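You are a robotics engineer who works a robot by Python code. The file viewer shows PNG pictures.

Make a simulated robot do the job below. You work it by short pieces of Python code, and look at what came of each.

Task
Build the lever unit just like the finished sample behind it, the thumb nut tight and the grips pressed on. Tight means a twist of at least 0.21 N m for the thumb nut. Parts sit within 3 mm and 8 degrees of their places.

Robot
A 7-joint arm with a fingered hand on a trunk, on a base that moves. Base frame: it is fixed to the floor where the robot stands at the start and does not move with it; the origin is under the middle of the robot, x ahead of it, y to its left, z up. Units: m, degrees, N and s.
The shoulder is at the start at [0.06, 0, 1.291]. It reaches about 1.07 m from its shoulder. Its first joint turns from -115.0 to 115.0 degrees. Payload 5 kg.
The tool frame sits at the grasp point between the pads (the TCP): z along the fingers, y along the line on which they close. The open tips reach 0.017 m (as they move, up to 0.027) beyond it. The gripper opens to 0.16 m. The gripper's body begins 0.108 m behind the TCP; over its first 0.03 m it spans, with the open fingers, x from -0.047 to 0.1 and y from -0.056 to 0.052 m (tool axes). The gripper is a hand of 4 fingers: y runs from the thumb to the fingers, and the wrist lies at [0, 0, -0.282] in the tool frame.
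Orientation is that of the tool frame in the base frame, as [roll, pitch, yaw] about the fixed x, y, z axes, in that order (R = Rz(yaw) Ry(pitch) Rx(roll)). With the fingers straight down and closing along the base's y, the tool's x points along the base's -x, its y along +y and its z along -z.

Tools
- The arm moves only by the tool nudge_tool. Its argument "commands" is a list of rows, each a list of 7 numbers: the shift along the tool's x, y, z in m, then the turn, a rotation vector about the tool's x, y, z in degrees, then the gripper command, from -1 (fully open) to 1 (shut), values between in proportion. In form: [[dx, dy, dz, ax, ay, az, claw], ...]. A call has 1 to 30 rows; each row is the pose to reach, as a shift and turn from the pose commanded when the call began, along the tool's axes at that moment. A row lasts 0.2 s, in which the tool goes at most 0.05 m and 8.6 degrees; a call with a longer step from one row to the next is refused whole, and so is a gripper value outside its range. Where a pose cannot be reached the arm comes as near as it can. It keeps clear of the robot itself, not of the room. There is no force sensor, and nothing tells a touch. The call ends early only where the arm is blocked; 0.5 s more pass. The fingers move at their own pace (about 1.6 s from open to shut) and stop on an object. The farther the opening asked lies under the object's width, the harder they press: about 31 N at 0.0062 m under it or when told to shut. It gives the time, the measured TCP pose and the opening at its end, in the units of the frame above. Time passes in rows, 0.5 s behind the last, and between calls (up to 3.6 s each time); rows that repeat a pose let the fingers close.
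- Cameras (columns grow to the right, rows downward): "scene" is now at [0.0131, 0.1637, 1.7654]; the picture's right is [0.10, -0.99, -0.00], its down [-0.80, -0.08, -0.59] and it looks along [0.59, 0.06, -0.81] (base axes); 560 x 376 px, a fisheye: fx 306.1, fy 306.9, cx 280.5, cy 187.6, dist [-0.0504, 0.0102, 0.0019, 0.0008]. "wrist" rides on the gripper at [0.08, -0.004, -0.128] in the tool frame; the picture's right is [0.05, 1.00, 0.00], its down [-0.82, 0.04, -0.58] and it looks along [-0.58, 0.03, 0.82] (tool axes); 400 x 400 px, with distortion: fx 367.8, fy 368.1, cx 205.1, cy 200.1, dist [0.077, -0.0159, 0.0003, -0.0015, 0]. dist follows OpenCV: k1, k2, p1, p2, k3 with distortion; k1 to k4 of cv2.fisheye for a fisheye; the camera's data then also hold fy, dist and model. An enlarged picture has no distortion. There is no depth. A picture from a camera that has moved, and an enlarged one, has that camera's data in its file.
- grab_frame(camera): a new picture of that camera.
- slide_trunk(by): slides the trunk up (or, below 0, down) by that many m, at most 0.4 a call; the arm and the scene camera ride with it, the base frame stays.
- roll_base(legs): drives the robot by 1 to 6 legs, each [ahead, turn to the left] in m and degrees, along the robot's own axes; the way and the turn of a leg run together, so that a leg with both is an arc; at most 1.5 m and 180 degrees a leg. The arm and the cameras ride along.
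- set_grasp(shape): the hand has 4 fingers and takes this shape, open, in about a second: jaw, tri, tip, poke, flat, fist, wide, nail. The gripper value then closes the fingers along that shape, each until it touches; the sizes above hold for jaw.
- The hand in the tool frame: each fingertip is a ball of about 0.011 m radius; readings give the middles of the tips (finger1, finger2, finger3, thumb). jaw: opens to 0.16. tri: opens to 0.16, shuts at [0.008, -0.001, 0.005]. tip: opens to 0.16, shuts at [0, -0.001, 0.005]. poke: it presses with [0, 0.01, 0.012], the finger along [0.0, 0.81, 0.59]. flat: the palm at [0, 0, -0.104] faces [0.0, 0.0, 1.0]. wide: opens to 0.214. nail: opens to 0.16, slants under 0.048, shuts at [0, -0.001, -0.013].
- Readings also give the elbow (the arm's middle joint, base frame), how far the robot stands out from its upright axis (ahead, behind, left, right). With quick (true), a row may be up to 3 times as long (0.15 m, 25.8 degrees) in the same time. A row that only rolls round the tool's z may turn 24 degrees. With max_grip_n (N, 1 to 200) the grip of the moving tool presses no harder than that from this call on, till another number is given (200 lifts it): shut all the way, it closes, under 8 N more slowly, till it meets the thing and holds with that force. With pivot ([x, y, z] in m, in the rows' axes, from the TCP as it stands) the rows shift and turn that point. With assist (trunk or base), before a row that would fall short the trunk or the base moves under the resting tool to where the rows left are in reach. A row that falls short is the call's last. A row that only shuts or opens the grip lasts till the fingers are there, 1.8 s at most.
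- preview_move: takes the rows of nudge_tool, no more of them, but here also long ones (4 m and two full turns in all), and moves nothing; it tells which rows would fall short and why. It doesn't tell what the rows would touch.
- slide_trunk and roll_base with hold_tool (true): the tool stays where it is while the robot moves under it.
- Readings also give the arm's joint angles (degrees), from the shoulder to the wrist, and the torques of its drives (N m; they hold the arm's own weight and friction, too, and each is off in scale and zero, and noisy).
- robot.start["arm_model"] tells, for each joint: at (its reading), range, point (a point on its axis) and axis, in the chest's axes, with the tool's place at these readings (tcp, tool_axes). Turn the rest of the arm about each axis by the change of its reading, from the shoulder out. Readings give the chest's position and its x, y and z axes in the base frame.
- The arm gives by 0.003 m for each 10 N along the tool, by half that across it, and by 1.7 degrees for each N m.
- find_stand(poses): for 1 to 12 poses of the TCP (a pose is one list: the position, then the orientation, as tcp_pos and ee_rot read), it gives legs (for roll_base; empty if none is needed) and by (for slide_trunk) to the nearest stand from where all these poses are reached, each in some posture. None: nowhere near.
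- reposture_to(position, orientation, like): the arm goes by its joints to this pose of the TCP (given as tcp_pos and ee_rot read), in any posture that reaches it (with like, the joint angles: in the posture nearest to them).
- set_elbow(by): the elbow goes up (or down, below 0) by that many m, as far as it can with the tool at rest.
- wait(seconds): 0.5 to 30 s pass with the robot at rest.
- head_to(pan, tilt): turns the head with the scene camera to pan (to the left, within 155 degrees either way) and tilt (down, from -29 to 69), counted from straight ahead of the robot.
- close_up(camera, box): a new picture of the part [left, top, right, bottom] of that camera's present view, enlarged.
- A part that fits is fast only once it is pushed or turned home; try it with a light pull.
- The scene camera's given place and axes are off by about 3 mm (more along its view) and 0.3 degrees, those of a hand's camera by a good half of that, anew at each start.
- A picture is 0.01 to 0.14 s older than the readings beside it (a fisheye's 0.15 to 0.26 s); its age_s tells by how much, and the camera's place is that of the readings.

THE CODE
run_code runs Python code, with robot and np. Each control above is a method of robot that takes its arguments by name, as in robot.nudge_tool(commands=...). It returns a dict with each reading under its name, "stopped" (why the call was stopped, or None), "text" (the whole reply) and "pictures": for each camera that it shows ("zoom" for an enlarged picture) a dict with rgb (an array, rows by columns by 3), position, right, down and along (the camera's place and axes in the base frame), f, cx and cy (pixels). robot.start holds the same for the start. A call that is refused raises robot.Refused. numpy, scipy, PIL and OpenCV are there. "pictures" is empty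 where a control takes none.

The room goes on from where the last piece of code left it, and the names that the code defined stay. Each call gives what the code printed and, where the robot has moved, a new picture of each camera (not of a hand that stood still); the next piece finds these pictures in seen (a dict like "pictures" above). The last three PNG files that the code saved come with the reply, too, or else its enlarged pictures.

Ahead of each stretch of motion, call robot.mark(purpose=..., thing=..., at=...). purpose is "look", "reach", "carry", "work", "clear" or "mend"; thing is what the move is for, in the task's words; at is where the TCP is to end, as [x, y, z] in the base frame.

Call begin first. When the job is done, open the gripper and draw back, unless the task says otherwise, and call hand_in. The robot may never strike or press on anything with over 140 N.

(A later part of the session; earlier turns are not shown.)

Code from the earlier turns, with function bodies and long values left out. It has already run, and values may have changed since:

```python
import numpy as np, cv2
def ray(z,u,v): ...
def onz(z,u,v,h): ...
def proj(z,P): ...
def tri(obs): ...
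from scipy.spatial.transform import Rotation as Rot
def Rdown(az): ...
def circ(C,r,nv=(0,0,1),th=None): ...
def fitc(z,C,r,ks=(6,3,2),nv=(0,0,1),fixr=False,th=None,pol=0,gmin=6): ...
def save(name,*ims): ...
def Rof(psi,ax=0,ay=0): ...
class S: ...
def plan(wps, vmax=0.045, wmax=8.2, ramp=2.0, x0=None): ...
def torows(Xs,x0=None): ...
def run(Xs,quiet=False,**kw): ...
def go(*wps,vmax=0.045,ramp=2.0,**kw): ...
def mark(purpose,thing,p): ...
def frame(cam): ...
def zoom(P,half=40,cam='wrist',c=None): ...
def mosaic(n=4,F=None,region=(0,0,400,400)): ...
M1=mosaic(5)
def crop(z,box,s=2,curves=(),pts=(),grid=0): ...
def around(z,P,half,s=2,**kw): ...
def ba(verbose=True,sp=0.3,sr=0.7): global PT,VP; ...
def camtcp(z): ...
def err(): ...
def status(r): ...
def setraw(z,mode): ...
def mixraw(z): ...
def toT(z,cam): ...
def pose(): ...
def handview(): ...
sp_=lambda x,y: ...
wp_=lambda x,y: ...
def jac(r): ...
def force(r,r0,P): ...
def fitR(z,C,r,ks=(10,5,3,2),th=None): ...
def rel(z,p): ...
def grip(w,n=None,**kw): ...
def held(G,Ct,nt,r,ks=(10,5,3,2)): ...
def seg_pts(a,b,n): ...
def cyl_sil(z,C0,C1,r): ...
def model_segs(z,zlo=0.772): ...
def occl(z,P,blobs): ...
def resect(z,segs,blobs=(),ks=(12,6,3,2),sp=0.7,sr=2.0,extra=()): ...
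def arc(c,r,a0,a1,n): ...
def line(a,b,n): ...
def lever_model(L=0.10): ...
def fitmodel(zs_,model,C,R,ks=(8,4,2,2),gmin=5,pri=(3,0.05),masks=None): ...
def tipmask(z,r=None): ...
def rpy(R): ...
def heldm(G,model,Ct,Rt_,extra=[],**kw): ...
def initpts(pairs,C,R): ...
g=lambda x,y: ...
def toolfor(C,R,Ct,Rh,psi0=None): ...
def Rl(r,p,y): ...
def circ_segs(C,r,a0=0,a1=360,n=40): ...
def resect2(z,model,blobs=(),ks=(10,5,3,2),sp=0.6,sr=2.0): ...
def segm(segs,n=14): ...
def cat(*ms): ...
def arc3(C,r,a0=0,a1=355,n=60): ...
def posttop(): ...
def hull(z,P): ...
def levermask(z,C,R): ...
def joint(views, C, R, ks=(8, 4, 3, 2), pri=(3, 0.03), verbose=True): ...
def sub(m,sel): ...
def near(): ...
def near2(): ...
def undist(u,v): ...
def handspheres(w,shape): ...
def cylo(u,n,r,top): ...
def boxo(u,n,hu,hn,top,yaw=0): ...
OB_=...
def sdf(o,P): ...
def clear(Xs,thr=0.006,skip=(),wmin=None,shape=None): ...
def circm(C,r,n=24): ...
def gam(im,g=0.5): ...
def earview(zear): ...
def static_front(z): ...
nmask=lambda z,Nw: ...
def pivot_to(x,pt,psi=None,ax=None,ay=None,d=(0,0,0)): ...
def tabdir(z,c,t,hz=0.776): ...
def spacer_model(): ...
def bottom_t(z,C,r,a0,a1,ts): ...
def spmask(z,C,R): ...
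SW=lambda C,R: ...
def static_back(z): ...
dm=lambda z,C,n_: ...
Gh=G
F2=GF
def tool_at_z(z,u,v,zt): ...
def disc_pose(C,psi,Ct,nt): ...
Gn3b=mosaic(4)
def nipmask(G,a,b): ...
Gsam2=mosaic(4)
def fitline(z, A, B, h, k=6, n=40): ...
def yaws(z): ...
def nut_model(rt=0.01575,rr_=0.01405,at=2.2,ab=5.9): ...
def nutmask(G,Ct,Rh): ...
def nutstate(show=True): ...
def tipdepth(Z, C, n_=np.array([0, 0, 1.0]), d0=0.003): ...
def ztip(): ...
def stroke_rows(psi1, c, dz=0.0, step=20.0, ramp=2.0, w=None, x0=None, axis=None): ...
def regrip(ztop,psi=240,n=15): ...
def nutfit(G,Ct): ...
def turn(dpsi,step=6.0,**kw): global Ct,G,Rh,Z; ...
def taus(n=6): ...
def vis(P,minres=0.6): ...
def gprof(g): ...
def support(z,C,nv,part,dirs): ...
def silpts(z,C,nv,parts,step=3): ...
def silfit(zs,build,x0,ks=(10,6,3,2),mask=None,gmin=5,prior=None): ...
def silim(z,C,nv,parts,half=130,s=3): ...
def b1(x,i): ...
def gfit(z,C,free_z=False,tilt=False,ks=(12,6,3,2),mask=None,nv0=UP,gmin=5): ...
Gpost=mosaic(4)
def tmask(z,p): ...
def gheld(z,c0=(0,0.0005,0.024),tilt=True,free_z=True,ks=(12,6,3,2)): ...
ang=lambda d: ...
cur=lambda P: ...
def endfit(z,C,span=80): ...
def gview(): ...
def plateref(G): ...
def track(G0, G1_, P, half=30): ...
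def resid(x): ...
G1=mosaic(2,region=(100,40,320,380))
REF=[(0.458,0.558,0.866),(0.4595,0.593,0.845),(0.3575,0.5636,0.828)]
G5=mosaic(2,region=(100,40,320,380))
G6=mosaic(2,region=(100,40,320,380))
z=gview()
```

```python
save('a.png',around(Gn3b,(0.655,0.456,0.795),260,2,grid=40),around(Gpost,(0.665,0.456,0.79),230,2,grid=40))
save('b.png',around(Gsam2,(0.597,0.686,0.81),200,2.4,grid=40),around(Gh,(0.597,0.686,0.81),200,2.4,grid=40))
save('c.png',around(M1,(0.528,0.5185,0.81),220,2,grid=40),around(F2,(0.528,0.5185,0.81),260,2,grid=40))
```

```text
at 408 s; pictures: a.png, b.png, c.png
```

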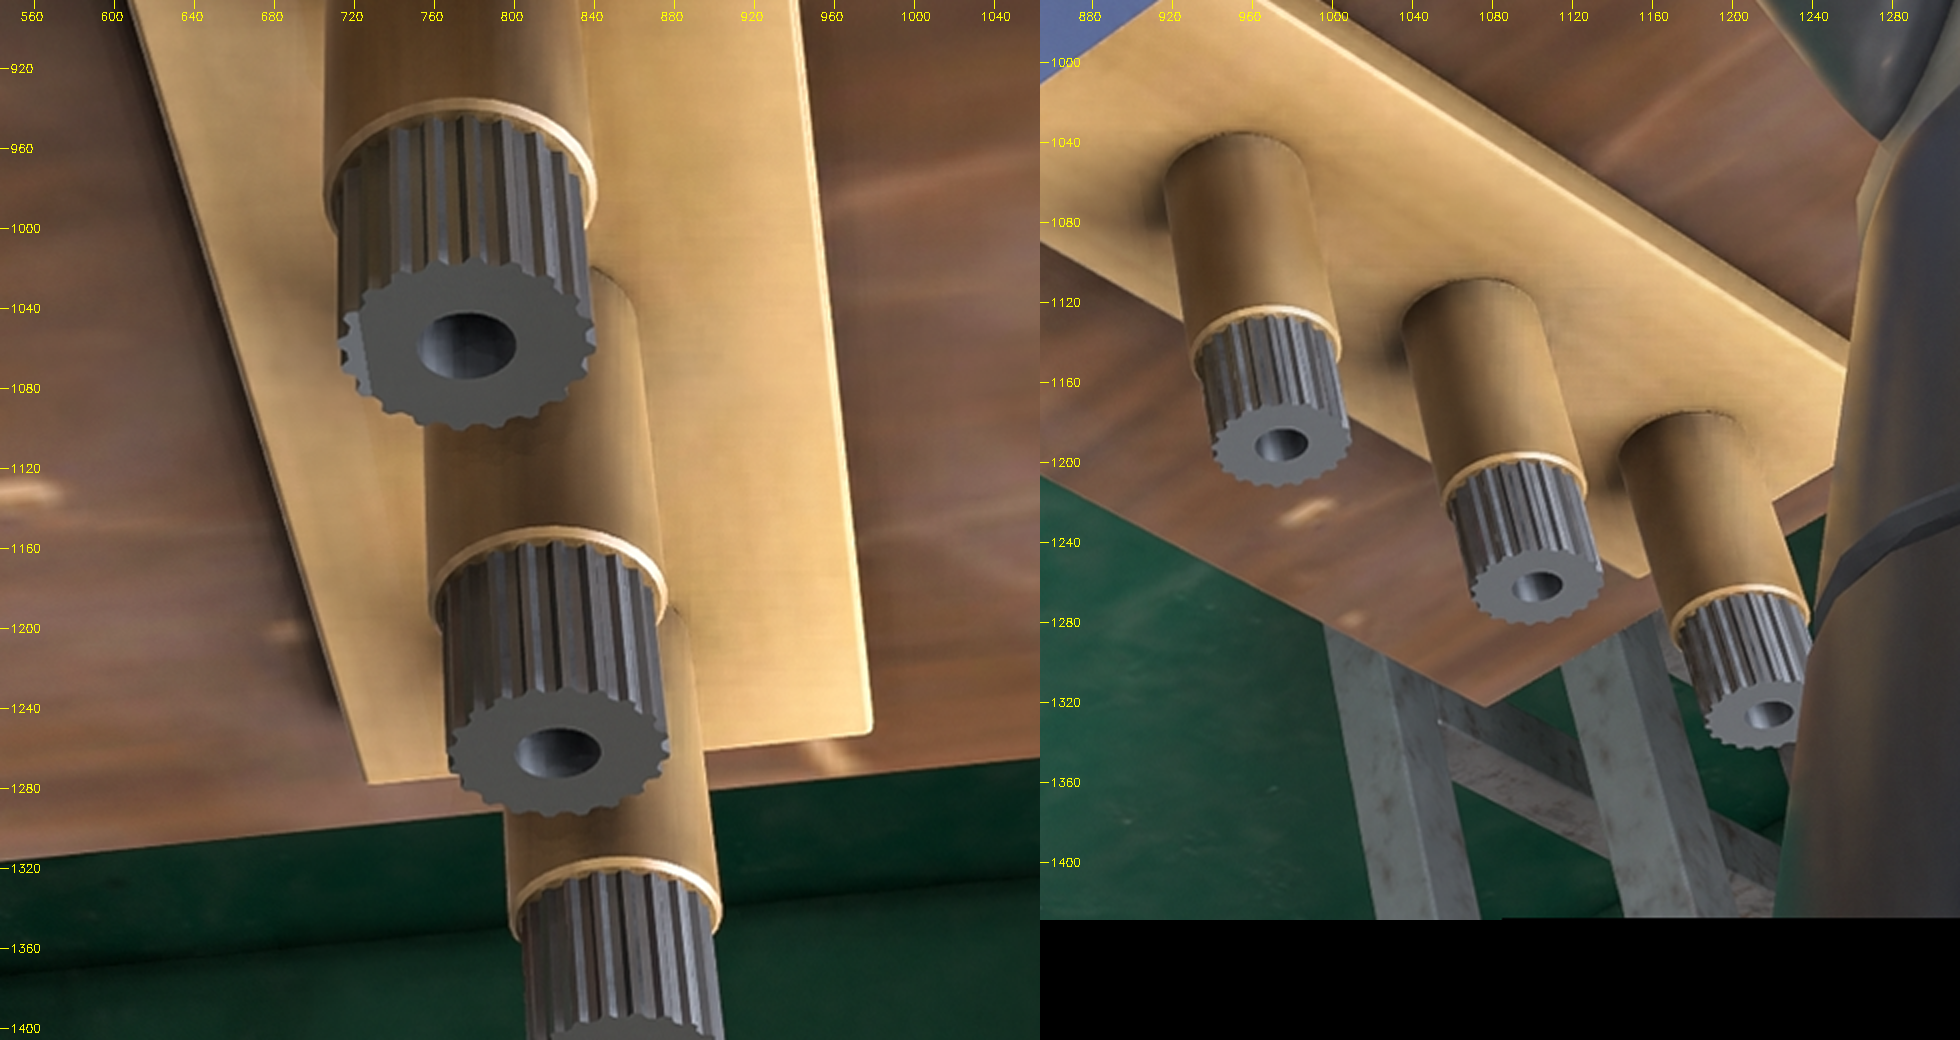

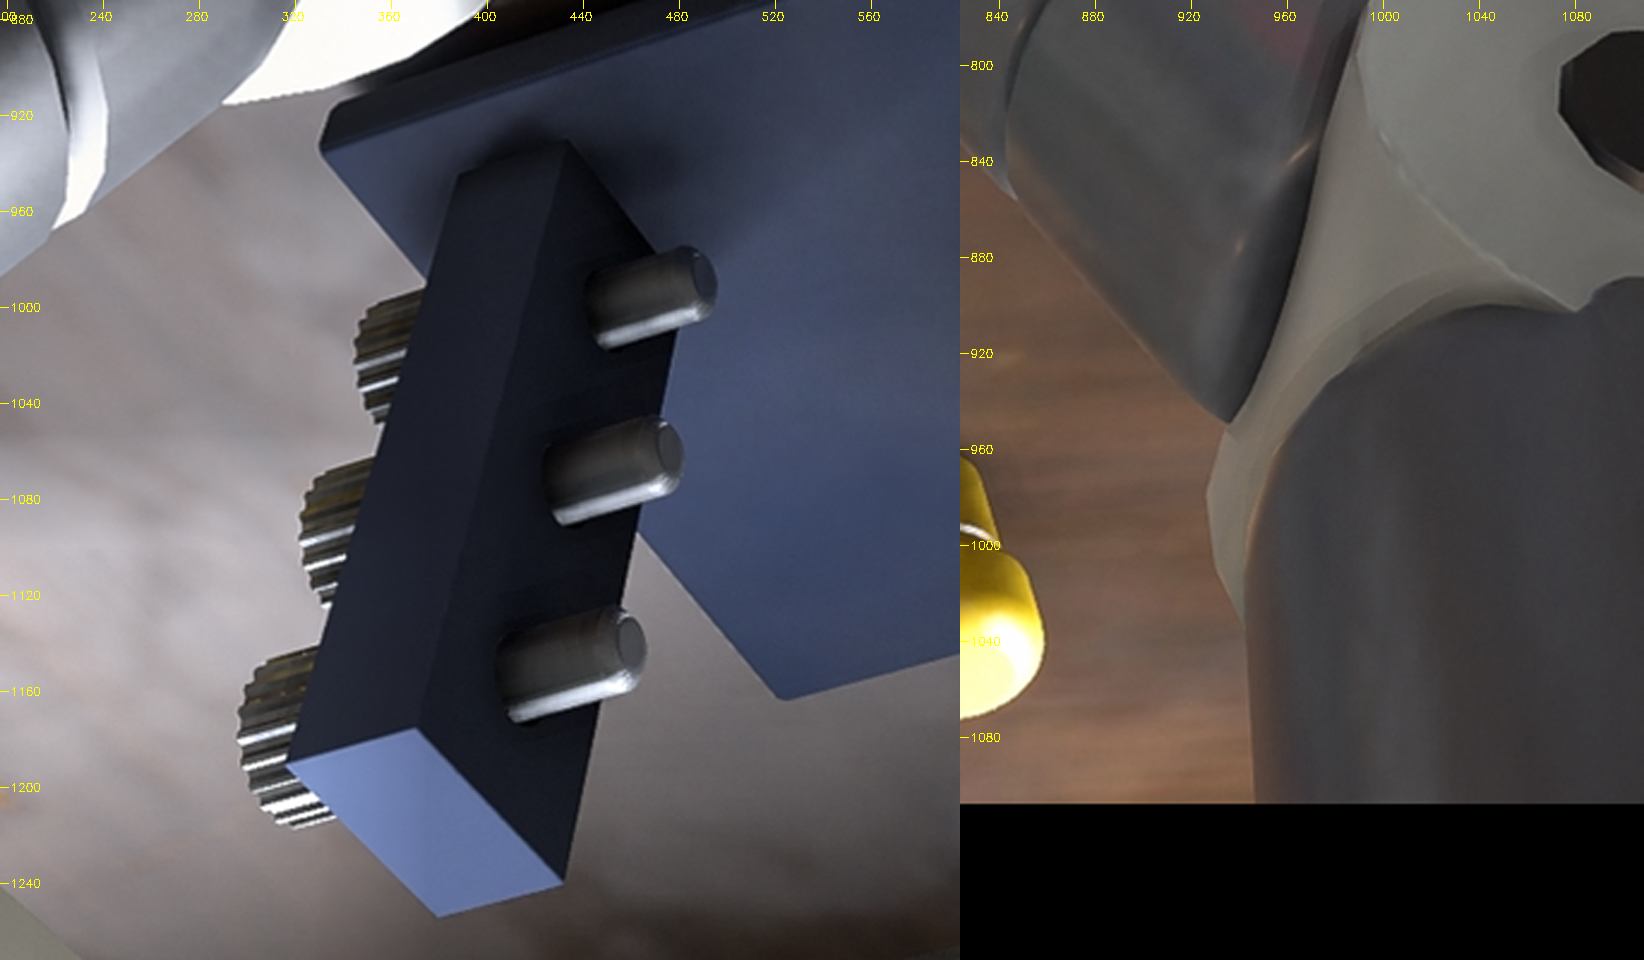

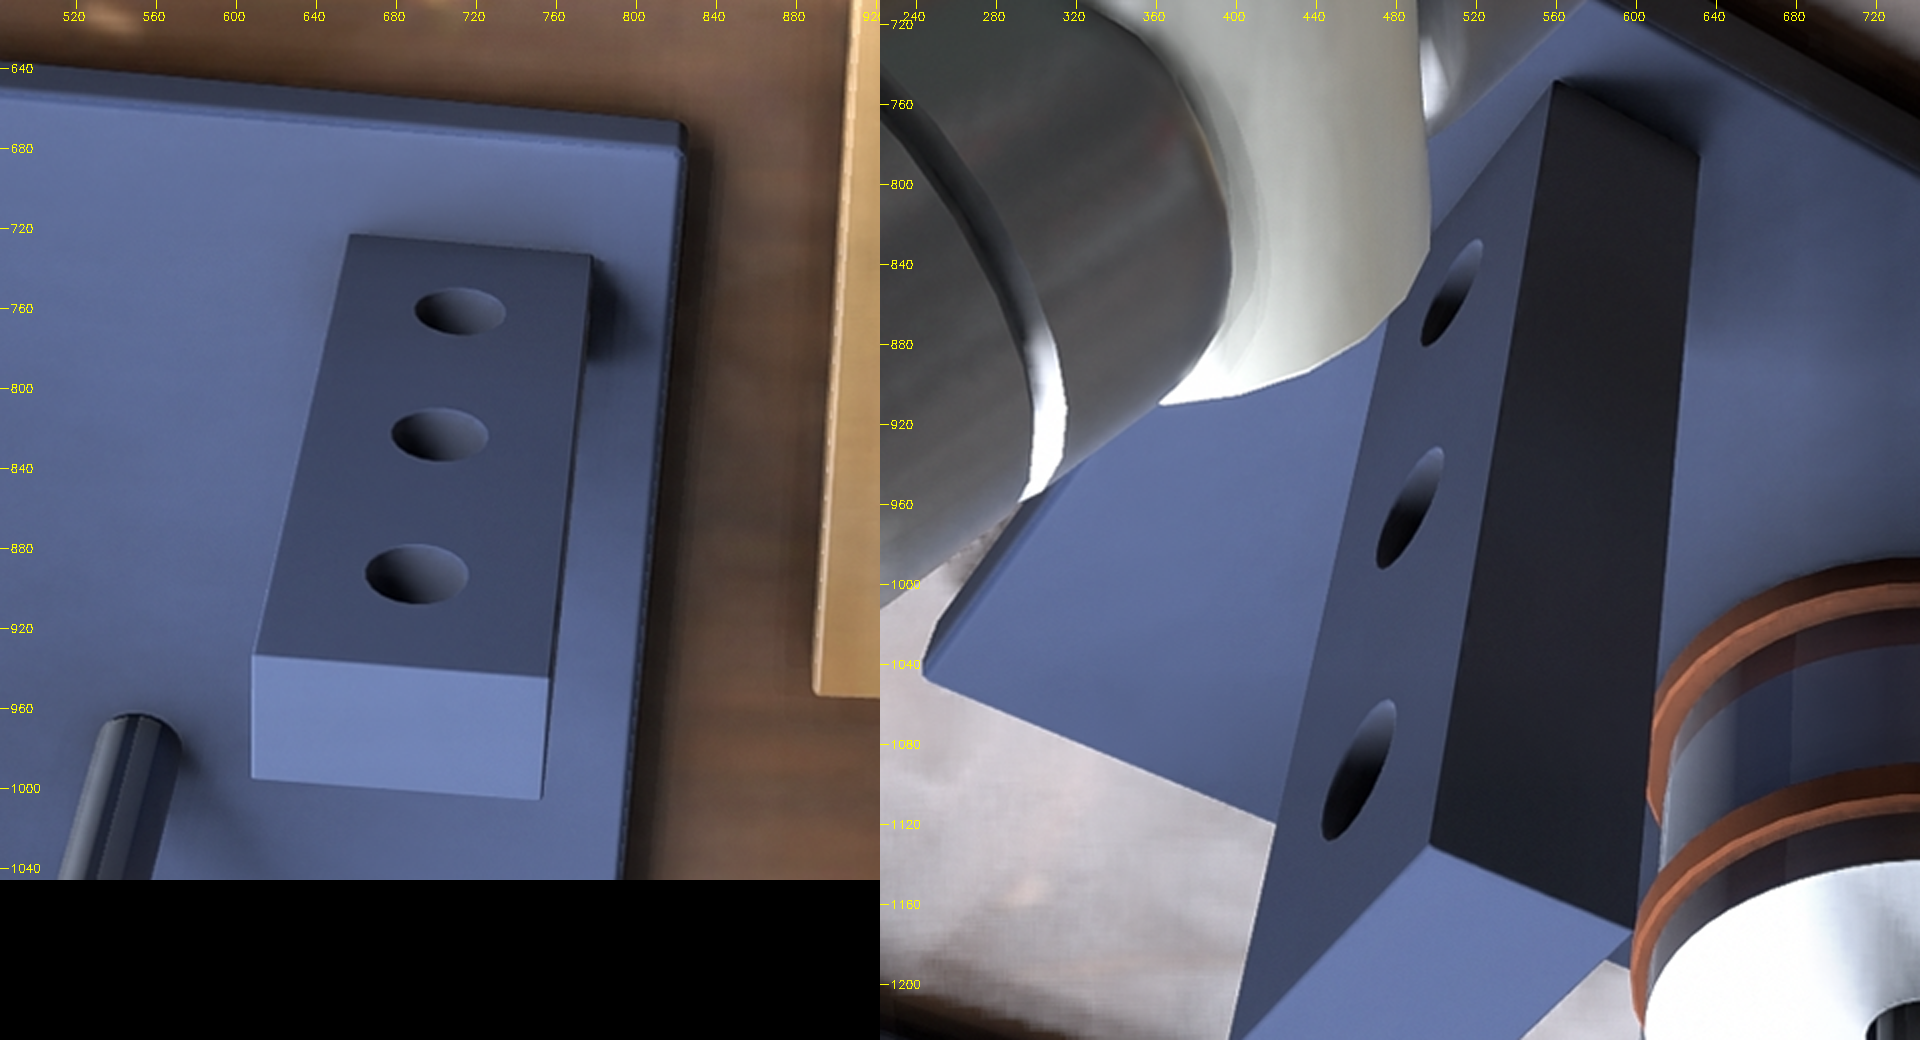

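```python
M1a=around(M1,(0.60,0.456,0.79),520,1.2,grid=80); save('a.png',M1a)
# head centres (centre hole on the top face)
for nm,obs in [('a1',[(Gn3b,776,1059),(Gpost,974.5,1191)]),('a2',[(Gn3b,821.5,1262),(Gpost,1102.5,1262)])]:
    print(nm,tri(obs))
for z,uv in [(Gn3b,(776,1059)),(Gn3b,(821.5,1262)),(Gpost,(974.5,1191)),(Gpost,(1102.5,1262)),(Gpost,(1218,1326))]:
    C=onz(z,*uv,0.8085); print(fitc(z,C,0.003,ks=(5,3,2)))
# holes
e_u=np.array([np.cos(np.radians(-2.6)),np.sin(np.radians(-2.6)),0]); e_n=np.array([-e_u[1],e_u[0],0])
def onplane(z,u,v,P,nv):
    d=ray(z,u,v); return z['position']+d*((np.array(P)-z['position'])@nv)/(d@nv)
for z,top,base,hs in [(M1,[(608,933.5),(756.5,944.5)],[(657,723),(778,733)],[(712,761.5),(702,823),(690.5,893)]),(F2,[(497,1130.5)],[(560,748.5)],[(508,854.5),(487,962),(461.5,1093)])]:
    T=[onz(z,*p,0.845) for p in top]; B=[onz(z,*p,0.770) for p in base]; print('top',np.round(T,4),'base',np.round(B,4))
    P=np.mean(T+B,0)
    for h in hs: print('  ',fitc(z,onplane(z,*h,P,e_u),0.0046,nv=e_u,ks=(4,2)))
print(PT)
```

```text
a1 (array([0.6205, 0.4562, 0.8078]), [array([0.1, 0.6]), array([-0.2, -0.3])])
a2 (array([0.6646, 0.4568, 0.8079]), [array([-0. ,  1.1]), array([-0.3, -0.6])])
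(array([0.6196, 0.4563, 0.8085]), np.float64(0.0030610863765465407), 0.8833333333333334)
(array([0.6635, 0.4569, 0.8085]), np.float64(0.0030453037995320817), 0.9)
(array([0.6198, 0.4567, 0.8085]), np.float64(0.0030455085404975752), 0.9583333333333334)
(array([0.6639, 0.4571, 0.8085]), np.float64(0.003046718789238121), 0.825)
(array([0.708 , 0.4576, 0.8085]), np.float64(0.0030292098284199053), 0.7499999999999999)
top [[0.5279 0.5318 0.845 ]
 [0.5269 0.5059 0.845 ]] base [[0.5272 0.5317 0.77  ]
 [0.5261 0.506  0.77  ]]
   (array([0.527 , 0.5189, 0.7842]), np.float64(0.004642348352986528), 0.85)
   (array([0.527 , 0.5189, 0.8074]), np.float64(0.00465586478849736), 0.8083333333333333)
   (array([0.527 , 0.5189, 0.8305]), np.float64(0.004656676822499426), 0.8333333333333334)
top [[0.5265 0.5063 0.845 ]] base [[0.5264 0.5067 0.77  ]]
   (array([0.5271, 0.52  , 0.7834]), np.float64(0.0046719955654794774), 0.8666666666666667)
   (array([0.5271, 0.5199, 0.807 ]), np.float64(0.004685030385277805), 0.8916666666666667)
   (array([0.5271, 0.5198, 0.8305]), np.float64(0.004682908134431583), 0.875)
{'a1': array([0.6202, 0.456 , 0.8081]), 'a2': array([0.6643, 0.4565, 0.8077]), 'a3': array([0.7083, 0.4571, 0.8078]), 'd1': array([0.1007, 0.587 , 0.7816]), 'd2': array([0.1016, 0.5117, 0.78  ]), 'd3': array([0.1024, 0.4347, 0.7809]), 'guide': array([0.4595, 0.5931, 0.847 ]), 'll': array([0.0342, 0.5201, 0.7827]), 'lm': array([0.0352, 0.4424, 0.7828]), 'ls': array([0.0335, 0.5972, 0.783 ]), 'n1': array([0.4881, 0.4545, 0.7877]), 'n2': array([0.5305, 0.4552, 0.7878]), 'n3': array([0.5724, 0.4552, 0.7873]), 'nut': array([0.0394, 0.7495, 0.78  ]), 'p++': array([0.529 , 0.5315, 0.8449]), 'p+-': array([0.5278, 0.5059, 0.8449]), 'p-+': array([0.5155, 0.5321, 0.8449]), 'p--': array([0.5142, 0.5064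, 0.8448]), 'pl++': array([0.5445, 0.602 , 0.7701]), 'pl+-': array([0.5401, 0.4966, 0.7698]), 'pl-+': array([0.3001, 0.6132, 0.7691]), 'rk-+': array([0.4679, 0.479 , 0.767 ]), 'rk--': array([0.4688, 0.4292, 0.7679]), 'shaft': array([0.4581, 0.5579, 0.8661]), 'sp1': array([0.2414, 0.7489, 0.7756]), 'sp2': array([0.1258, 0.7079, 0.7754]), 'sp3': array([0.2317, 0.4509, 0.7743]), 'tray': array([0.1327, 0.3961, 0.7679]), 'trayB': array([0.1299, 0.6258, 0.7677])}
at 408 s; pictures: a.png
```

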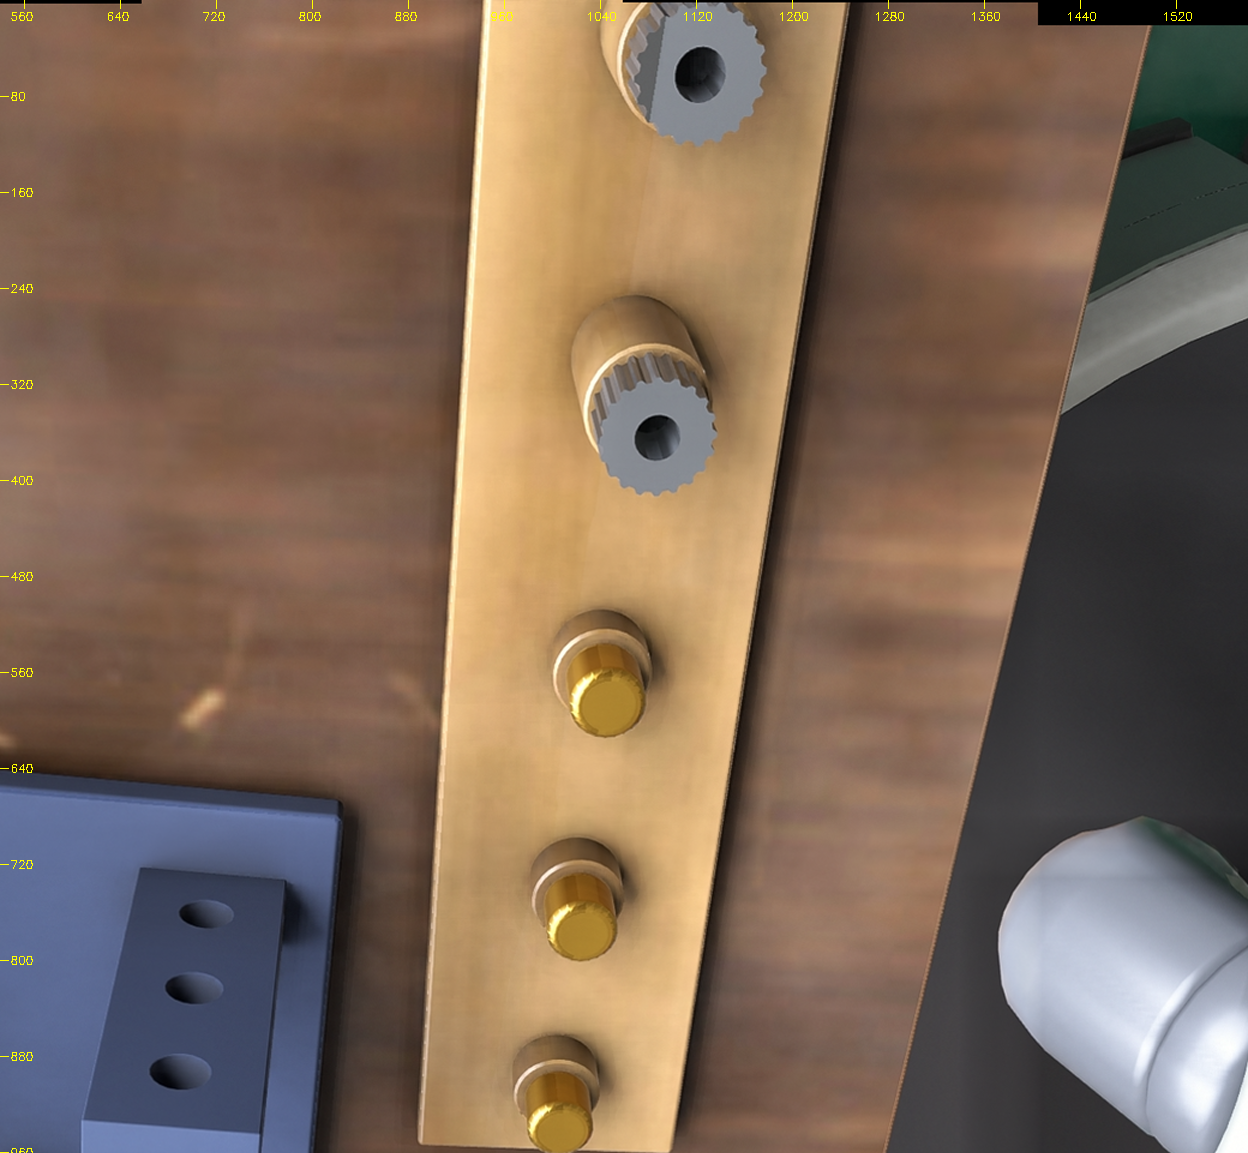

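```python
for x_,r_ in S.log:
    if x_[6]==0 and r_.get('shape')=='tip' and 0.004<r_['width']<0.012: print(round(r_['t']),r_['width'],r_['fingertips']); 
PTt=np.array([0,0.0003,0.0047])
def xat(P,psi,ax,ay,w): return np.r_[np.array(P)-Rof(psi,ax,ay)@PTt,psi,ax,ay,w]
def wp(x,**k): return dict(p=x[:3],psi=x[3],ax=x[4],ay=x[5],w=x[6],**k)
AD=[np.array([0.6203,0.4562,0.8079]),np.array([0.6644,0.4568,0.8079]),np.array([0.7085,0.4573,0.8079])]
HO=[np.array([0.5284,0.5187,h]) for h in (0.7842,0.8074,0.8305)]
for i,p in enumerate([(0.4881,0.4545),(0.5305,0.4552),(0.5724,0.4552)]): OB_['nt%d'%i]=cylo(*p,0.007,0.777)
OB_['plate']=('b',np.array([0.4205,0.555]),(0.122,0.053),0.77,-2.6)
OB_['nip']=cylo(0.456,0.522,0.008,0.837)
for al in (45,50):
  for psi in (60,70,80,90):
    print(al,psi,end=' '); clear(xat(AD[0]-[0,0,0.0025],psi,-3.6,-al,0.034),0.015)
  for gap in (0.036,0.006):
    print('ins',al,gap,end=' '); clear(xat(HO[0]+e_u*(gap+0.0095),87.4,-3.6,90-al,0.014),0.012,skip=('a1',))
```

```text
140 0.0092 [[0.0303, 0.1172, -0.0075], [0.0001, 0.0124, 0.0065], [-0.0292, 0.1204, -0.0111], [-0.0003, -0.0171, 0.0032]]
141 0.0093 [[0.0296, 0.1035, 0.0013], [0.0008, 0.0122, 0.005], [-0.0294, 0.0996, 0.003], [-0.0003, -0.0171, 0.0032]]
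145 0.0092 [[0.0296, 0.0962, 0.0035], [0.0008, 0.0122, 0.005], [-0.0296, 0.0948, 0.0043], [-0.0003, -0.0171, 0.0032]]
147 0.0092 [[0.0296, 0.0962, 0.0035], [0.0008, 0.0122, 0.005], [-0.0296, 0.0948, 0.0043], [-0.0003, -0.0171, 0.0032]]
148 0.0092 [[0.0296, 0.0962, 0.0035], [0.0008, 0.0122, 0.005], [-0.0296, 0.0948, 0.0043], [-0.0003, -0.0171, 0.0032]]
150 0.0092 [[0.0296, 0.0962, 0.0035], [0.0008, 0.0122, 0.005], [-0.0296, 0.0948, 0.0043], [-0.0003, -0.0171, 0.0032]]
204 0.0091 [[0.0297, 0.1126, -0.0049], [0.0, 0.0114, 0.0049], [-0.0301, 0.1122, -0.0047], [-0.0003, -0.0158, 0.003]]
205 0.0091 [[0.0297, 0.1017, 0.0013], [0.0, 0.0114, 0.0049], [-0.0302, 0.0954, 0.0039], [-0.0003, -0.0158, 0.003]]
209 0.009 [[0.0299, 0.1, 0.0027], [0.0, 0.0114, 0.0049], [-0.0302, 0.0954, 0.0039], [-0.0003, -0.0158, 0.003]]
210 0.009 [[0.0299, 0.1, 0.0027], [0.0, 0.0114, 0.0049], [-0.0302, 0.0954, 0.0039], [-0.0003, -0.0158, 0.003]]
212 0.009 [[0.0299, 0.1, 0.0027], [0.0, 0.0114, 0.0049], [-0.0302, 0.0954, 0.0039], [-0.0003, -0.0158, 0.003]]
45 60 clear: {'post': (np.float64(-0.6), 'cam', 0.0), 'stack': (np.float64(-6.4), 'cam', 0.0), 'a1': (np.float64(6.0), 't0', 0.0), 'ear': (np.float64(-1.4), 'cam', 0.0), 'nutS': (np.float64(4.6), 'cam', 0.0), 'nip': (np.float64(-4.9), 'cam', 0.0)} rows 1
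45 70 clear: {'post': (np.float64(5.2), 's1_2', 0.0), 'stack': (np.float64(13.6), 'cam', 0.0), 'a1': (np.float64(6.0), 't0', 0.0), 'ear': (np.float64(-0.3), 'cam', 0.0), 'nip': (np.float64(-0.3), 'cam', 0.0)} rows 1
45 80 clear: {'post': (np.float64(0.6), 's1_2', 0.0), 'a1': (np.float64(6.1), 't0', 0.0)} rows 1
45 90 clear: {'post': (np.float64(-4.1), 's1_2', 0.0), 'a1': (np.float64(6.1), 't0', 0.0)} rows 1
ins 45 0.036 clear: {'table': (np.float64(6.7), 's3_0', 0.0), 'rack': (np.float64(9.5), 't0', 0.0)} rows 1
ins 45 0.006 clear: {'table': (np.float64(6.7), 's3_0', 0.0), 'plate': (np.float64(0.1), 't0', 0.0), 'post': (np.float64(2.1), 't0', 0.0), 'rack': (np.float64(10.5), 't0', 0.0)} rows 1
50 60 clear: {'post': (np.float64(-0.4), 'cam', 0.0), 'shaft': (np.float64(13.5), 'cam', 0.0), 'stack': (np.float64(-8.5), 'cam', 0.0), 'a1': (np.float64(6.0), 't0', 0.0), 'ear': (np.float64(-8.3), 'cam', 0.0), 'armS': (np.float64(14.4), 'cam', 0.0), 'nutS': (np.float64(2.5), 'cam', 0.0), 'nip': (np.float64(-7.0), 'cam', 0.0)} rows 1
50 70 clear: {'post': (np.float64(-4.8), 's1_2', 0.0), 'stack': (np.float64(12.3), 'cam', 0.0), 'a1': (np.float64(6.0), 't0', 0.0), 'ear': (np.float64(-6.3), 'cam', 0.0), 'nip': (np.float64(-2.2), 'cam', 0.0)} rows 1
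50 80 clear: {'post': (np.float64(-6.9), 's1_2', 0.0), 'a1': (np.float64(6.1), 't0', 0.0)} rows 1
50 90 clear: {'post': (np.float64(-11.0), 's1_2', 0.0), 'a1': (np.float64(6.1), 't0', 0.0)} rows 1
ins 50 0.036 clear: {'table': (np.float64(7.8), 't0', 0.0), 'rack': (np.float64(9.5), 't0', 0.0)} rows 1
ins 50 0.006 clear: {'table': (np.float64(7.8), 't0', 0.0), 'plate': (np.float64(0.1), 't0', 0.0), 'post': (np.float64(2.1), 't0', 0.0), 'rack': (np.float64(10.5), 't0', 0.0)} rows 1
at 408 s; pictures: none, as the robot has not moved
```

```python
print([ (j['range']) for j in robot.start['arm_model']['joints']] if 'joints' in robot.start['arm_model'] else robot.start['arm_model'])
def eul(R,psi0=90):
    M=Rdown(0).T@R; a,ay,ax=Rot.from_matrix(M).as_euler('ZYX',degrees=True); psi=-a-90; psi+=360*round((psi0-psi)/360)
    assert np.abs(Rof(psi,ax,ay)-R).max()<1e-6
    return psi,ax,ay
def Rins(al,beta): return Rot.from_rotvec(e_u*np.radians(beta)).as_matrix()@Rof(87.4,-3.6,90-al)
print(eul(Rins(45,5)), Rins(45,5)[:,1])
up=S.x.copy(); up[2]=0.91
def pv(*xs):
    t=robot.preview_move(commands=torows([up]+list(xs)))['text']; print(t[:600])
for al in (45,55):
    pk=xat(AD[1]-[0,0,0.0025],87,-3.6,-al,0.034); ins=xat(HO[0]+e_u*0.046,*eul(Rins(al,5)),0.014)
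    print(al); pv(pk,ins)
pv(xat(AD[2]-[0,0,0.0025],-90,-3.6,-45,0.034))
```

```text
{'at': [43.02, 26.33, -43.99, 115.94, 10.21, 55.11, 154.04], 'range': [[-112.0, 112.0], [-18.0, 155.0], [-147.0, 147.0], [2.0, 147.0], [-164.0, 164.0], [-164.0, 164.0], [-172.0, 172.0]], 'point': [[0.06, 0.0001, -0.0999], [0.06, 0.0001, 0.0001], [0.0976, -0.035, 0.1041], [0.1853, -0.1544, 0.3342], [0.1787, -0.2721, 0.2751], [0.1402, -0.4646, 0.0936], [0.1402, -0.4646, 0.0236]], 'axis': [[0.0, -0.0001, -1.0], [0.6823, 0.7311, -0.0001], [0.3243, -0.3026, 0.8963], [0.946, 0.1013, -0.308], [-0.144, -0.7199, -0.679], [0.7787, -0.3791, -0.4998], [0.0003, -0.0002, -1.0]], 'slides': [False, False, False, False, False, False, False], 'tcp': [0.1403, -0.4646, -0.1881], 'tool_axes': [[-1.0, 0.0, -0.0003], [0.0, 1.0, -0.0002], [0.0003, -0.0002, -1.0]]}
(np.float64(92.38106939370016), np.float64(-10.653226656798632), np.float64(44.78238499876506)) [0.0893 0.9873 0.1312]
45
every row is in reach
fingertips at the last pose, as now bent (base frame): [[0.857, -0.064, 0.834], [0.784, -0.118, 0.786], [0.882, -0.097, 0.791], [0.734, -0.152, 0.779]]
55
every row is in reach
fingertips at the last pose, as now bent (base frame): [[0.853, -0.058, 0.833], [0.784, -0.118, 0.786], [0.882, -0.097, 0.798], [0.734, -0.152, 0.779]]
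every row is in reach
fingertips at the last pose, as now bent (base frame): [[0.725, -0.385, 0.802], [0.774, -0.295, 0.805], [0.7, -0.349, 0.844], [0.822, -0.256, 0.803]]
at 408 s; pictures: scene, wrist
```

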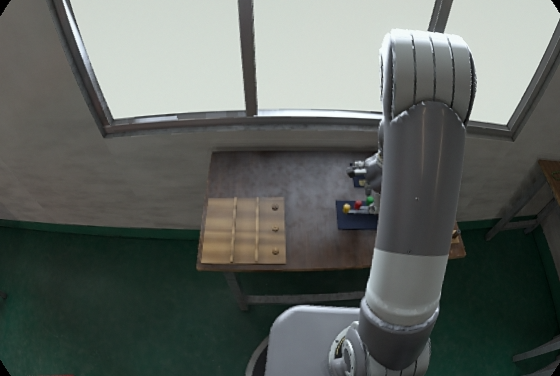

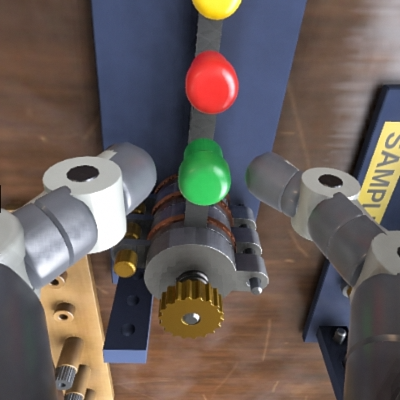

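```python
S.sq=1
for al in (48,54):
  for psi in (-50,-60,-70,-80,-90):
    print(al,psi,end=' '); clear(xat(AD[0]-[0,0,0.0025],psi,-3.6,-al,0.030),0.015,skip=('a1',))
a1_=OB_['a1']; OB_['a1']=cylo(*AD[0][:2],0.009,0.796)
for al in (48,54,58):
  for be in (3,6):
    for gap in (0.034,0.022,0.010):
      print('ins',al,be,gap,end=' '); clear(xat(HO[0]+e_u*(gap+0.0095),*eul(Rins(al,be)),0.014),0.012)
OB_['a1']=a1_; S.sq=0
```

```text
48 -50 clear: {'table': (np.float64(13.4), 's1_0', 0.0), 'a2': (np.float64(0.7), 'f1', 0.0), 'a3': (np.float64(2.9), 's1_1', 0.0)} rows 1
48 -60 clear: {'table': (np.float64(13.4), 's1_0', 0.0), 'a2': (np.float64(5.7), 'f1', 0.0), 'a3': (np.float64(9.7), 's1_2', 0.0)} rows 1
48 -70 clear: {'a2': (np.float64(11.6), 'f1', 0.0)} rows 1
48 -80 clear: {} rows 1
48 -90 clear: {} rows 1
54 -50 clear: {'table': (np.float64(10.8), 's1_0', 0.0), 'a2': (np.float64(-1.8), 'f1', 0.0), 'a3': (np.float64(-3.6), 's1_2', 0.0)} rows 1
54 -60 clear: {'table': (np.float64(10.8), 's1_0', 0.0), 'a2': (np.float64(3.4), 'f1', 0.0), 'a3': (np.float64(4.4), 's1_2', 0.0)} rows 1
54 -70 clear: {'table': (np.float64(13.6), 's1_0', 0.0), 'a2': (np.float64(9.6), 'f1', 0.0), 'a3': (np.float64(14.1), 's1_2', 0.0)} rows 1
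54 -80 clear: {} rows 1
54 -90 clear: {} rows 1
ins 48 3 0.034 clear: {'table': (np.float64(0.2), 's3_0', 0.0), 'rack': (np.float64(8.9), 't0', 0.0), 'a1': (np.float64(6.5), 't1', 0.0)} rows 1
ins 48 3 0.022 clear: {'table': (np.float64(0.2), 's3_0', 0.0), 'plate': (np.float64(8.6), 't0', 0.0), 'rack': (np.float64(9.3), 't0', 0.0), 'a1': (np.float64(10.7), 't2', 0.0)} rows 1
ins 48 3 0.01 clear: {'table': (np.float64(0.2), 's3_0', 0.0), 'plate': (np.float64(0.4), 't0', 0.0), 'post': (np.float64(5.8), 't0', 0.0), 'rack': (np.float64(9.8), 't0', 0.0)} rows 1
ins 48 6 0.034 clear: {'table': (np.float64(5.4), 's3_0', 0.0), 'rack': (np.float64(8.4), 't0', 0.0), 'a1': (np.float64(3.9), 't1', 0.0)} rows 1
ins 48 6 0.022 clear: {'table': (np.float64(5.4), 's3_0', 0.0), 'plate': (np.float64(8.0), 't0', 0.0), 'rack': (np.float64(8.8), 't0', 0.0), 'a1': (np.float64(8.0), 't2', 0.0), 'nt2': (np.float64(10.4), 't1', 0.0)} rows 1
ins 48 6 0.01 clear: {'table': (np.float64(5.4), 's3_0', 0.0), 'plate': (np.float64(-0.5), 't0', 0.0), 'post': (np.float64(5.8), 't0', 0.0), 'rack': (np.float64(9.2), 't0', 0.0), 'nt2': (np.float64(11.2), 't1', 0.0)} rows 1
ins 54 3 0.034 clear: {'table': (np.float64(3.1), 's3_0', 0.0), 'rack': (np.float64(8.9), 't0', 0.0), 'a1': (np.float64(11.1), 't1', 0.0)} rows 1
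ins 54 3 0.022 clear: {'table': (np.float64(3.1), 's3_0', 0.0), 'plate': (np.float64(8.6), 't0', 0.0), 'rack': (np.float64(9.3), 't0', 0.0)} rows 1
ins 54 3 0.01 clear: {'table': (np.float64(3.1), 's3_0', 0.0), 'plate': (np.float64(0.4), 't0', 0.0), 'post': (np.float64(5.9), 't0', 0.0), 'rack': (np.float64(9.7), 't0', 0.0)} rows 1
ins 54 6 0.034 clear: {'table': (np.float64(5.8), 't0', 0.0), 'rack': (np.float64(8.3), 't0', 0.0), 'a1': (np.float64(8.5), 't1', 0.0)} rows 1
ins 54 6 0.022 clear: {'table': (np.float64(5.8), 't0', 0.0), 'plate': (np.float64(8.0), 't0', 0.0), 'rack': (np.float64(8.8), 't0', 0.0), 'nt2': (np.float64(11.6), 't1', 0.0)} rows 1
ins 54 6 0.01 clear: {'table': (np.float64(5.8), 't0', 0.0), 'plate': (np.float64(-0.5), 't0', 0.0), 'post': (np.float64(5.8), 't0', 0.0), 'rack': (np.float64(9.2), 't0', 0.0)} rows 1
ins 58 3 0.034 clear: {'table': (np.float64(5.2), 's3_0', 0.0), 'rack': (np.float64(8.9), 't0', 0.0)} rows 1
ins 58 3 0.022 clear: {'table': (np.float64(5.2), 's3_0', 0.0), 'plate': (np.float64(8.6), 't0', 0.0), 'rack': (np.float64(9.3), 't0', 0.0)} rows 1
ins 58 3 0.01 clear: {'table': (np.float64(5.2), 's3_0', 0.0), 'plate': (np.float64(0.4), 't0', 0.0), 'post': (np.float64(5.9), 't0', 0.0), 'rack': (np.float64(9.7), 't0', 0.0)} rows 1
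ins 58 6 0.034 clear: {'table': (np.float64(5.7), 't0', 0.0), 'rack': (np.float64(8.3), 't0', 0.0), 'a1': (np.float64(11.6), 't1', 0.0)} rows 1
ins 58 6 0.022 clear: {'table': (np.float64(5.7), 't0', 0.0), 'plate': (np.float64(8.1), 't0', 0.0), 'rack': (np.float64(8.8), 't0', 0.0)} rows 1
ins 58 6 0.01 clear: {'table': (np.float64(5.7), 't0', 0.0), 'plate': (np.float64(-0.5), 't0', 0.0), 'post': (np.float64(5.9), 't0', 0.0), 'rack': (np.float64(9.2), 't0', 0.0)} rows 1
at 408 s; pictures: none, as the robot has not moved
```

```python
AL=54
hov=xat(AD[0]+[0,0,0.018],-76,-3.6,-AL,0.030)
X=plan([dict(z=0.91,r=0.02,v=0.03),dict(u=0.60,n=0.47,z=0.885,psi=-58,ax=-3.6,ay=-46,w=0.03,r=0.03),wp(hov)])
clear(X,0.02); print(len(X)); print(X[::3].round(3))
print(robot.preview_move(commands=torows(X))['text'])
pk=xat(AD[0]-[0,0,0.0025],-76,-3.6,-AL,0.030); ins=xat(HO[0]+e_u*0.044,*eul(Rins(AL,5)),0.014); print(pk,ins)
```

```text
clear: {'sarms': (np.float64(17.6), 's3_0', 0.0), 'greenP': (np.float64(5.5), 'f0', 0.0), 'a1': (np.float64(10.6), 't0', 24.0)} rows 25
25
[[  0.389   0.56    0.858  90.     -1.6     0.      0.038]
 [  0.405   0.553   0.908  78.447  -1.756  -3.591   0.037]
 [  0.439   0.539   0.904  55.153  -2.071 -10.831   0.036]
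 [  0.472   0.525   0.9    31.86   -2.386 -18.071   0.035]
 [  0.505   0.511   0.896   8.566  -2.7   -25.311   0.034]
 [  0.538   0.496   0.892 -14.728  -3.015 -32.551   0.032]
 [  0.572   0.482   0.888 -38.022  -3.33  -39.791   0.031]
 [  0.604   0.468   0.871 -61.132  -3.581 -47.585   0.03 ]
 [  0.624   0.458   0.829 -76.     -3.6   -54.      0.03 ]]
every row is in reach
fingertips at the last pose, as now bent (base frame): [[0.697, -0.33, 0.817], [0.724, -0.231, 0.825], [0.67, -0.306, 0.864], [0.76, -0.182, 0.824]]
[  0.6238   0.4577   0.8081 -76.      -3.6    -54.       0.03  ] [ 0.5751  0.5157  0.7879 91.0233 -9.7721 35.8418  0.014 ]
at 408 s; pictures: scene, wrist
```

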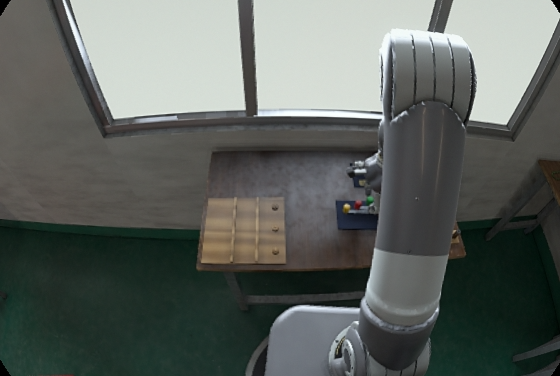

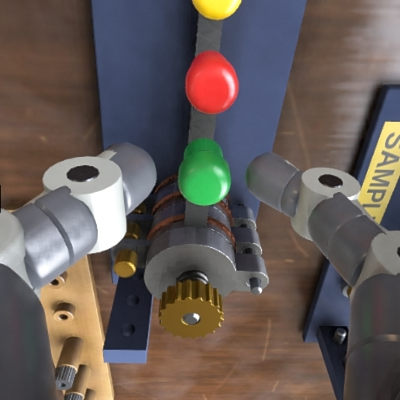

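```python
z=gview(); print(gfit(z,(0.389,0.5614,0.8263),tilt=True))
mark('reach','adjuster',pk[:3])
run(X)
Ga=mosaic(4)
za1=zoom(AD[0]-[0,0,0.005],30)
cur=lambda A:[circ(A,0.008),circ(A-[0,0,0.012],0.008),circ(A,0.003)]
save('a.png',crop(za1,(0,0,400,400),2,curves=cur(AD[0]),grid=20))
save('b.png',Ga['rgb'])
```

```text
(array([0.3901, 0.5618, 0.8263]), array([0.0078, 0.0048, 1.    ]), 0.82, 245)
t 413.5 stop None cmd [  0.6238   0.4577   0.8286 -76.      -3.6    -54.       0.03  ] 
  cam-cmd mm [ 0.6 -0.7 -0.1] read-cmd [ 2.  -0.5 -0.6] deg [-0.02  0.08  0.18] w 0.0306 tips [0.0, 0.0256, 0.0067] [0.0003, -0.0283, 0.0033] 
  q [29.5, 77.4, -36.6, 55.4, -17.1, 148.2, 32.7] tau [-1.3, -50.84, -4.94, -5.44, -0.14, 0.77, 0.1]
mosaic 1428 1443 1328 7.3 s
at 413 s; pictures: scene, wrist, a.png, b.png
```

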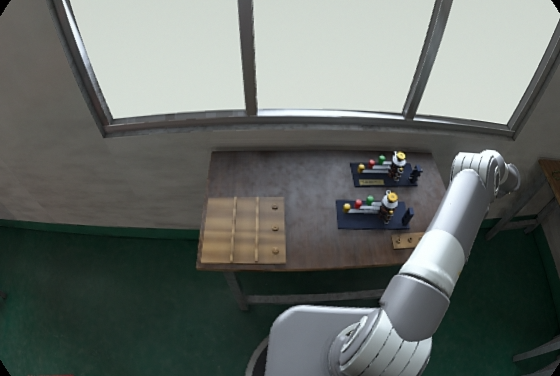

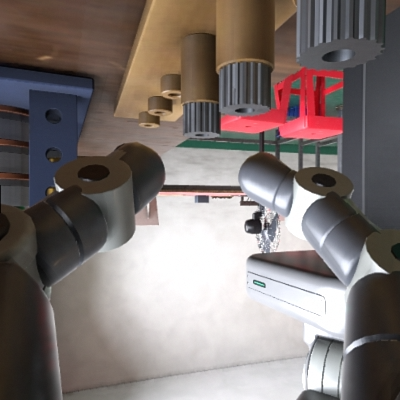

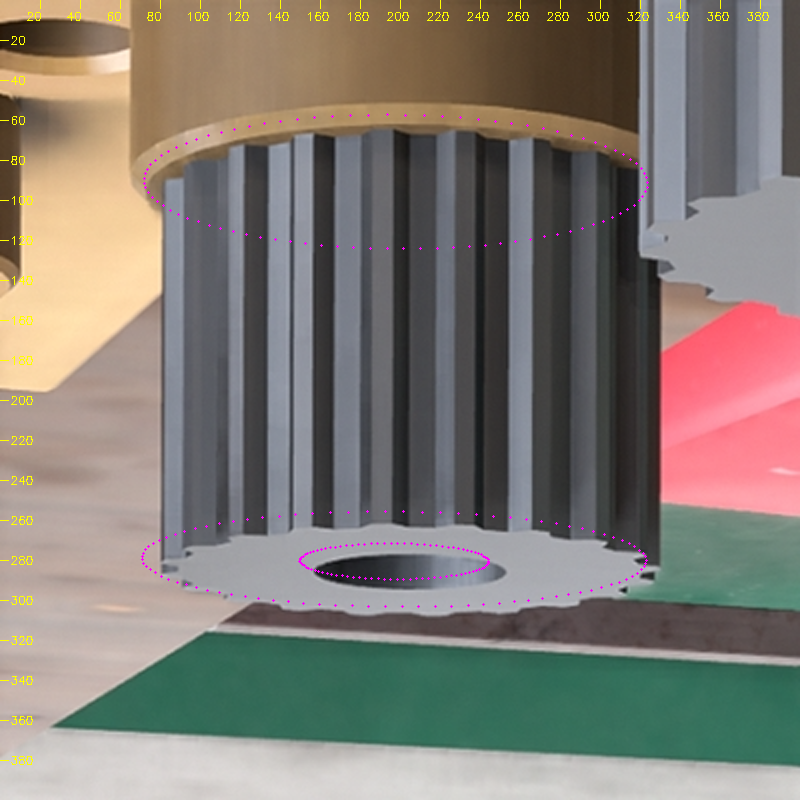

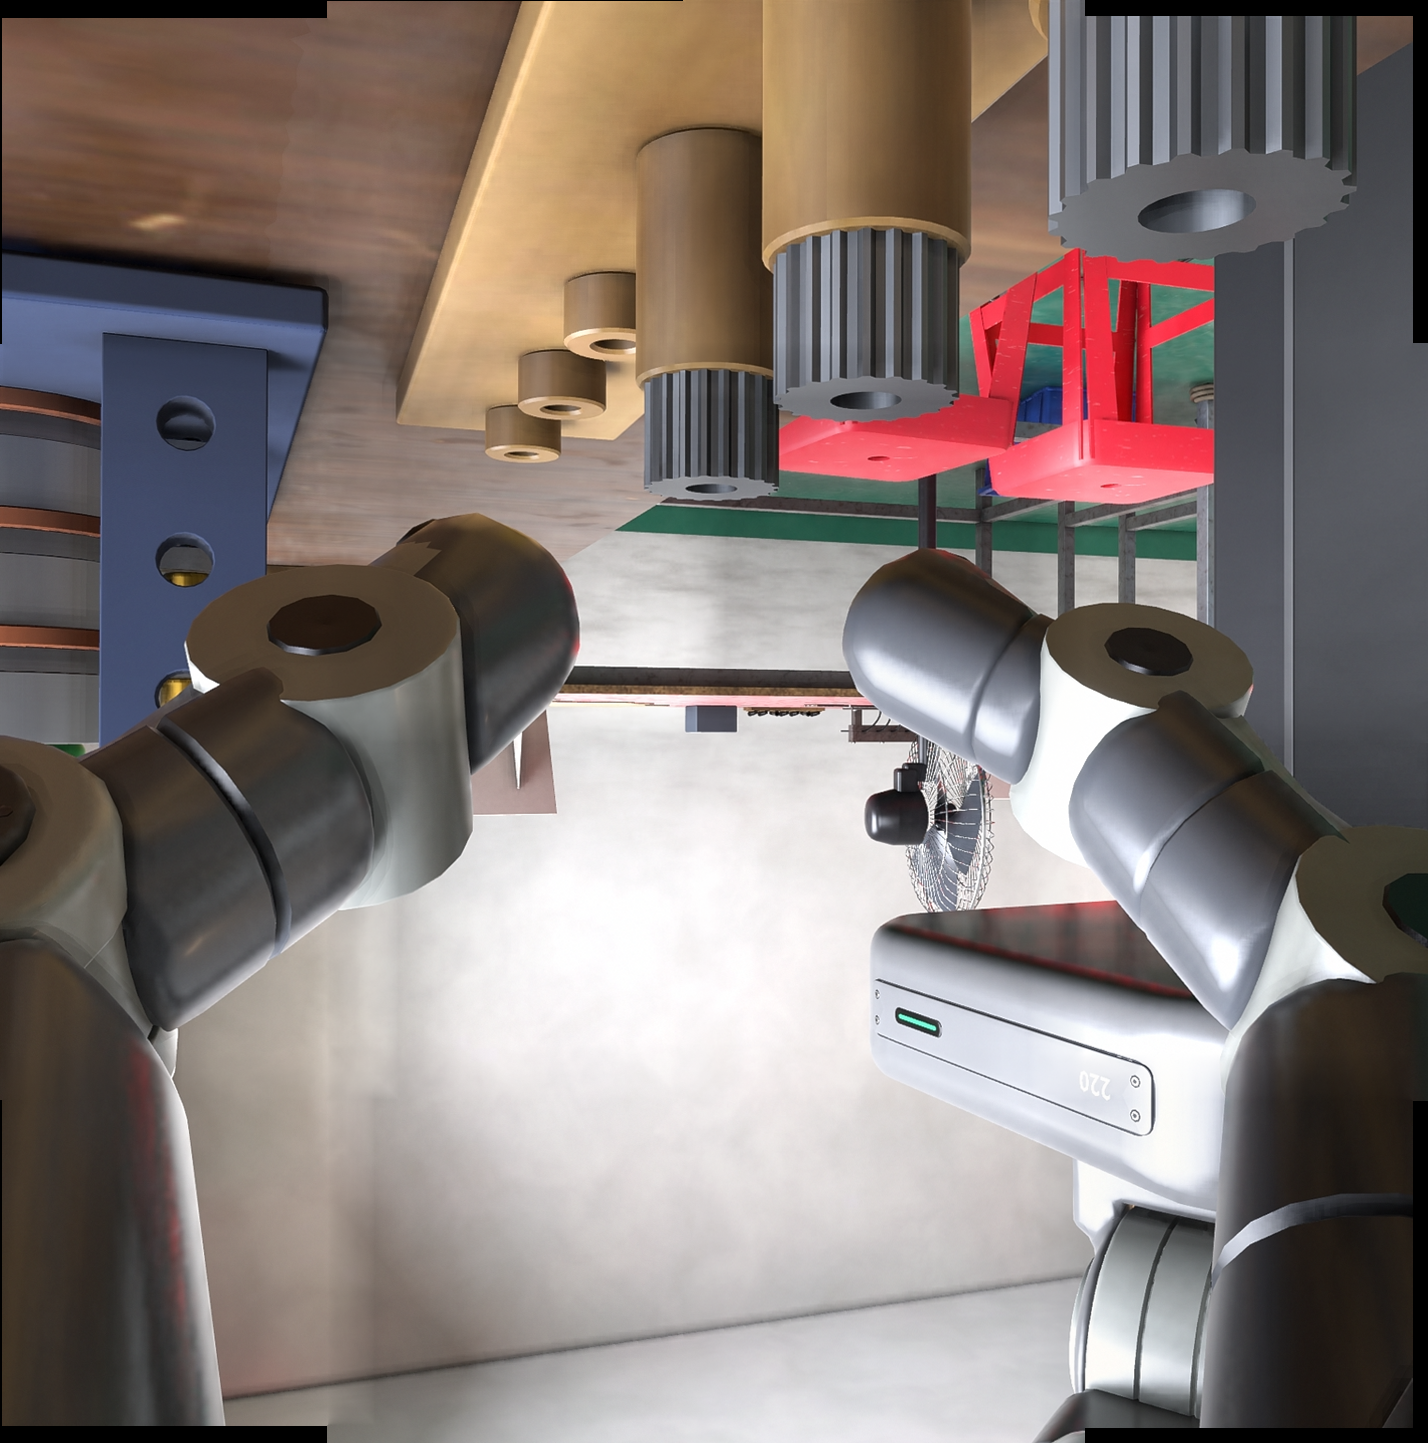

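```python
def onray(z,u,v,P):
    d=ray(z,u,v); return z['position']+d*((np.array(P)-z['position'])@d)
A=onray(za1,205.3,285.2,AD[0]); print(A,rel(za1,A), 'widths',np.ptp(proj(za1,circ(A,0.008))[:,0]))
for nm,uv,i,w in [('a1',(711,488),0,135),('a2',(866,400),1,187),('a3',(1197,211),2,305)]:
    B=onray(Ga,*uv,AD[i]); print(nm,B,np.ptp(proj(Ga,circ(B,0.008))[:,0]).round(1),w)
for h,uv in zip(HO,[(186,423),(185,560)]): print(fitc(Ga,onplane(Ga,*uv,h,e_u),0.00465,nv=e_u,ks=(4,2)))
print('base',onplane(Ga,104,333,HO[0],e_u),onplane(Ga,267,349,HO[0],e_u))
c=frame('scene'); zu2=zoom(np.array([0.46,0.63,0.81]),50,'scene',c)
save('a.png',crop(zu2,(0,0,2000,2000),2.5))
```

```text
[0.6204 0.4557 0.8082] [0.6201 0.456  0.8083] widths 251.84089522418594
a1 [0.6204 0.4557 0.8082] 136.1 135
a2 [0.6645 0.4562 0.8084] 187.2 187
a3 [0.7085 0.4568 0.8086] 312.9 305
(array([0.5284, 0.5185, 0.785 ]), np.float64(0.004659172210133173), 0.7666666666666666)
(array([0.5284, 0.5186, 0.8082]), np.float64(0.004456829069987206), 0.85)
base [0.529  0.5311 0.7713] [0.5278 0.5057 0.7711]
at 413 s; pictures: a.png
```

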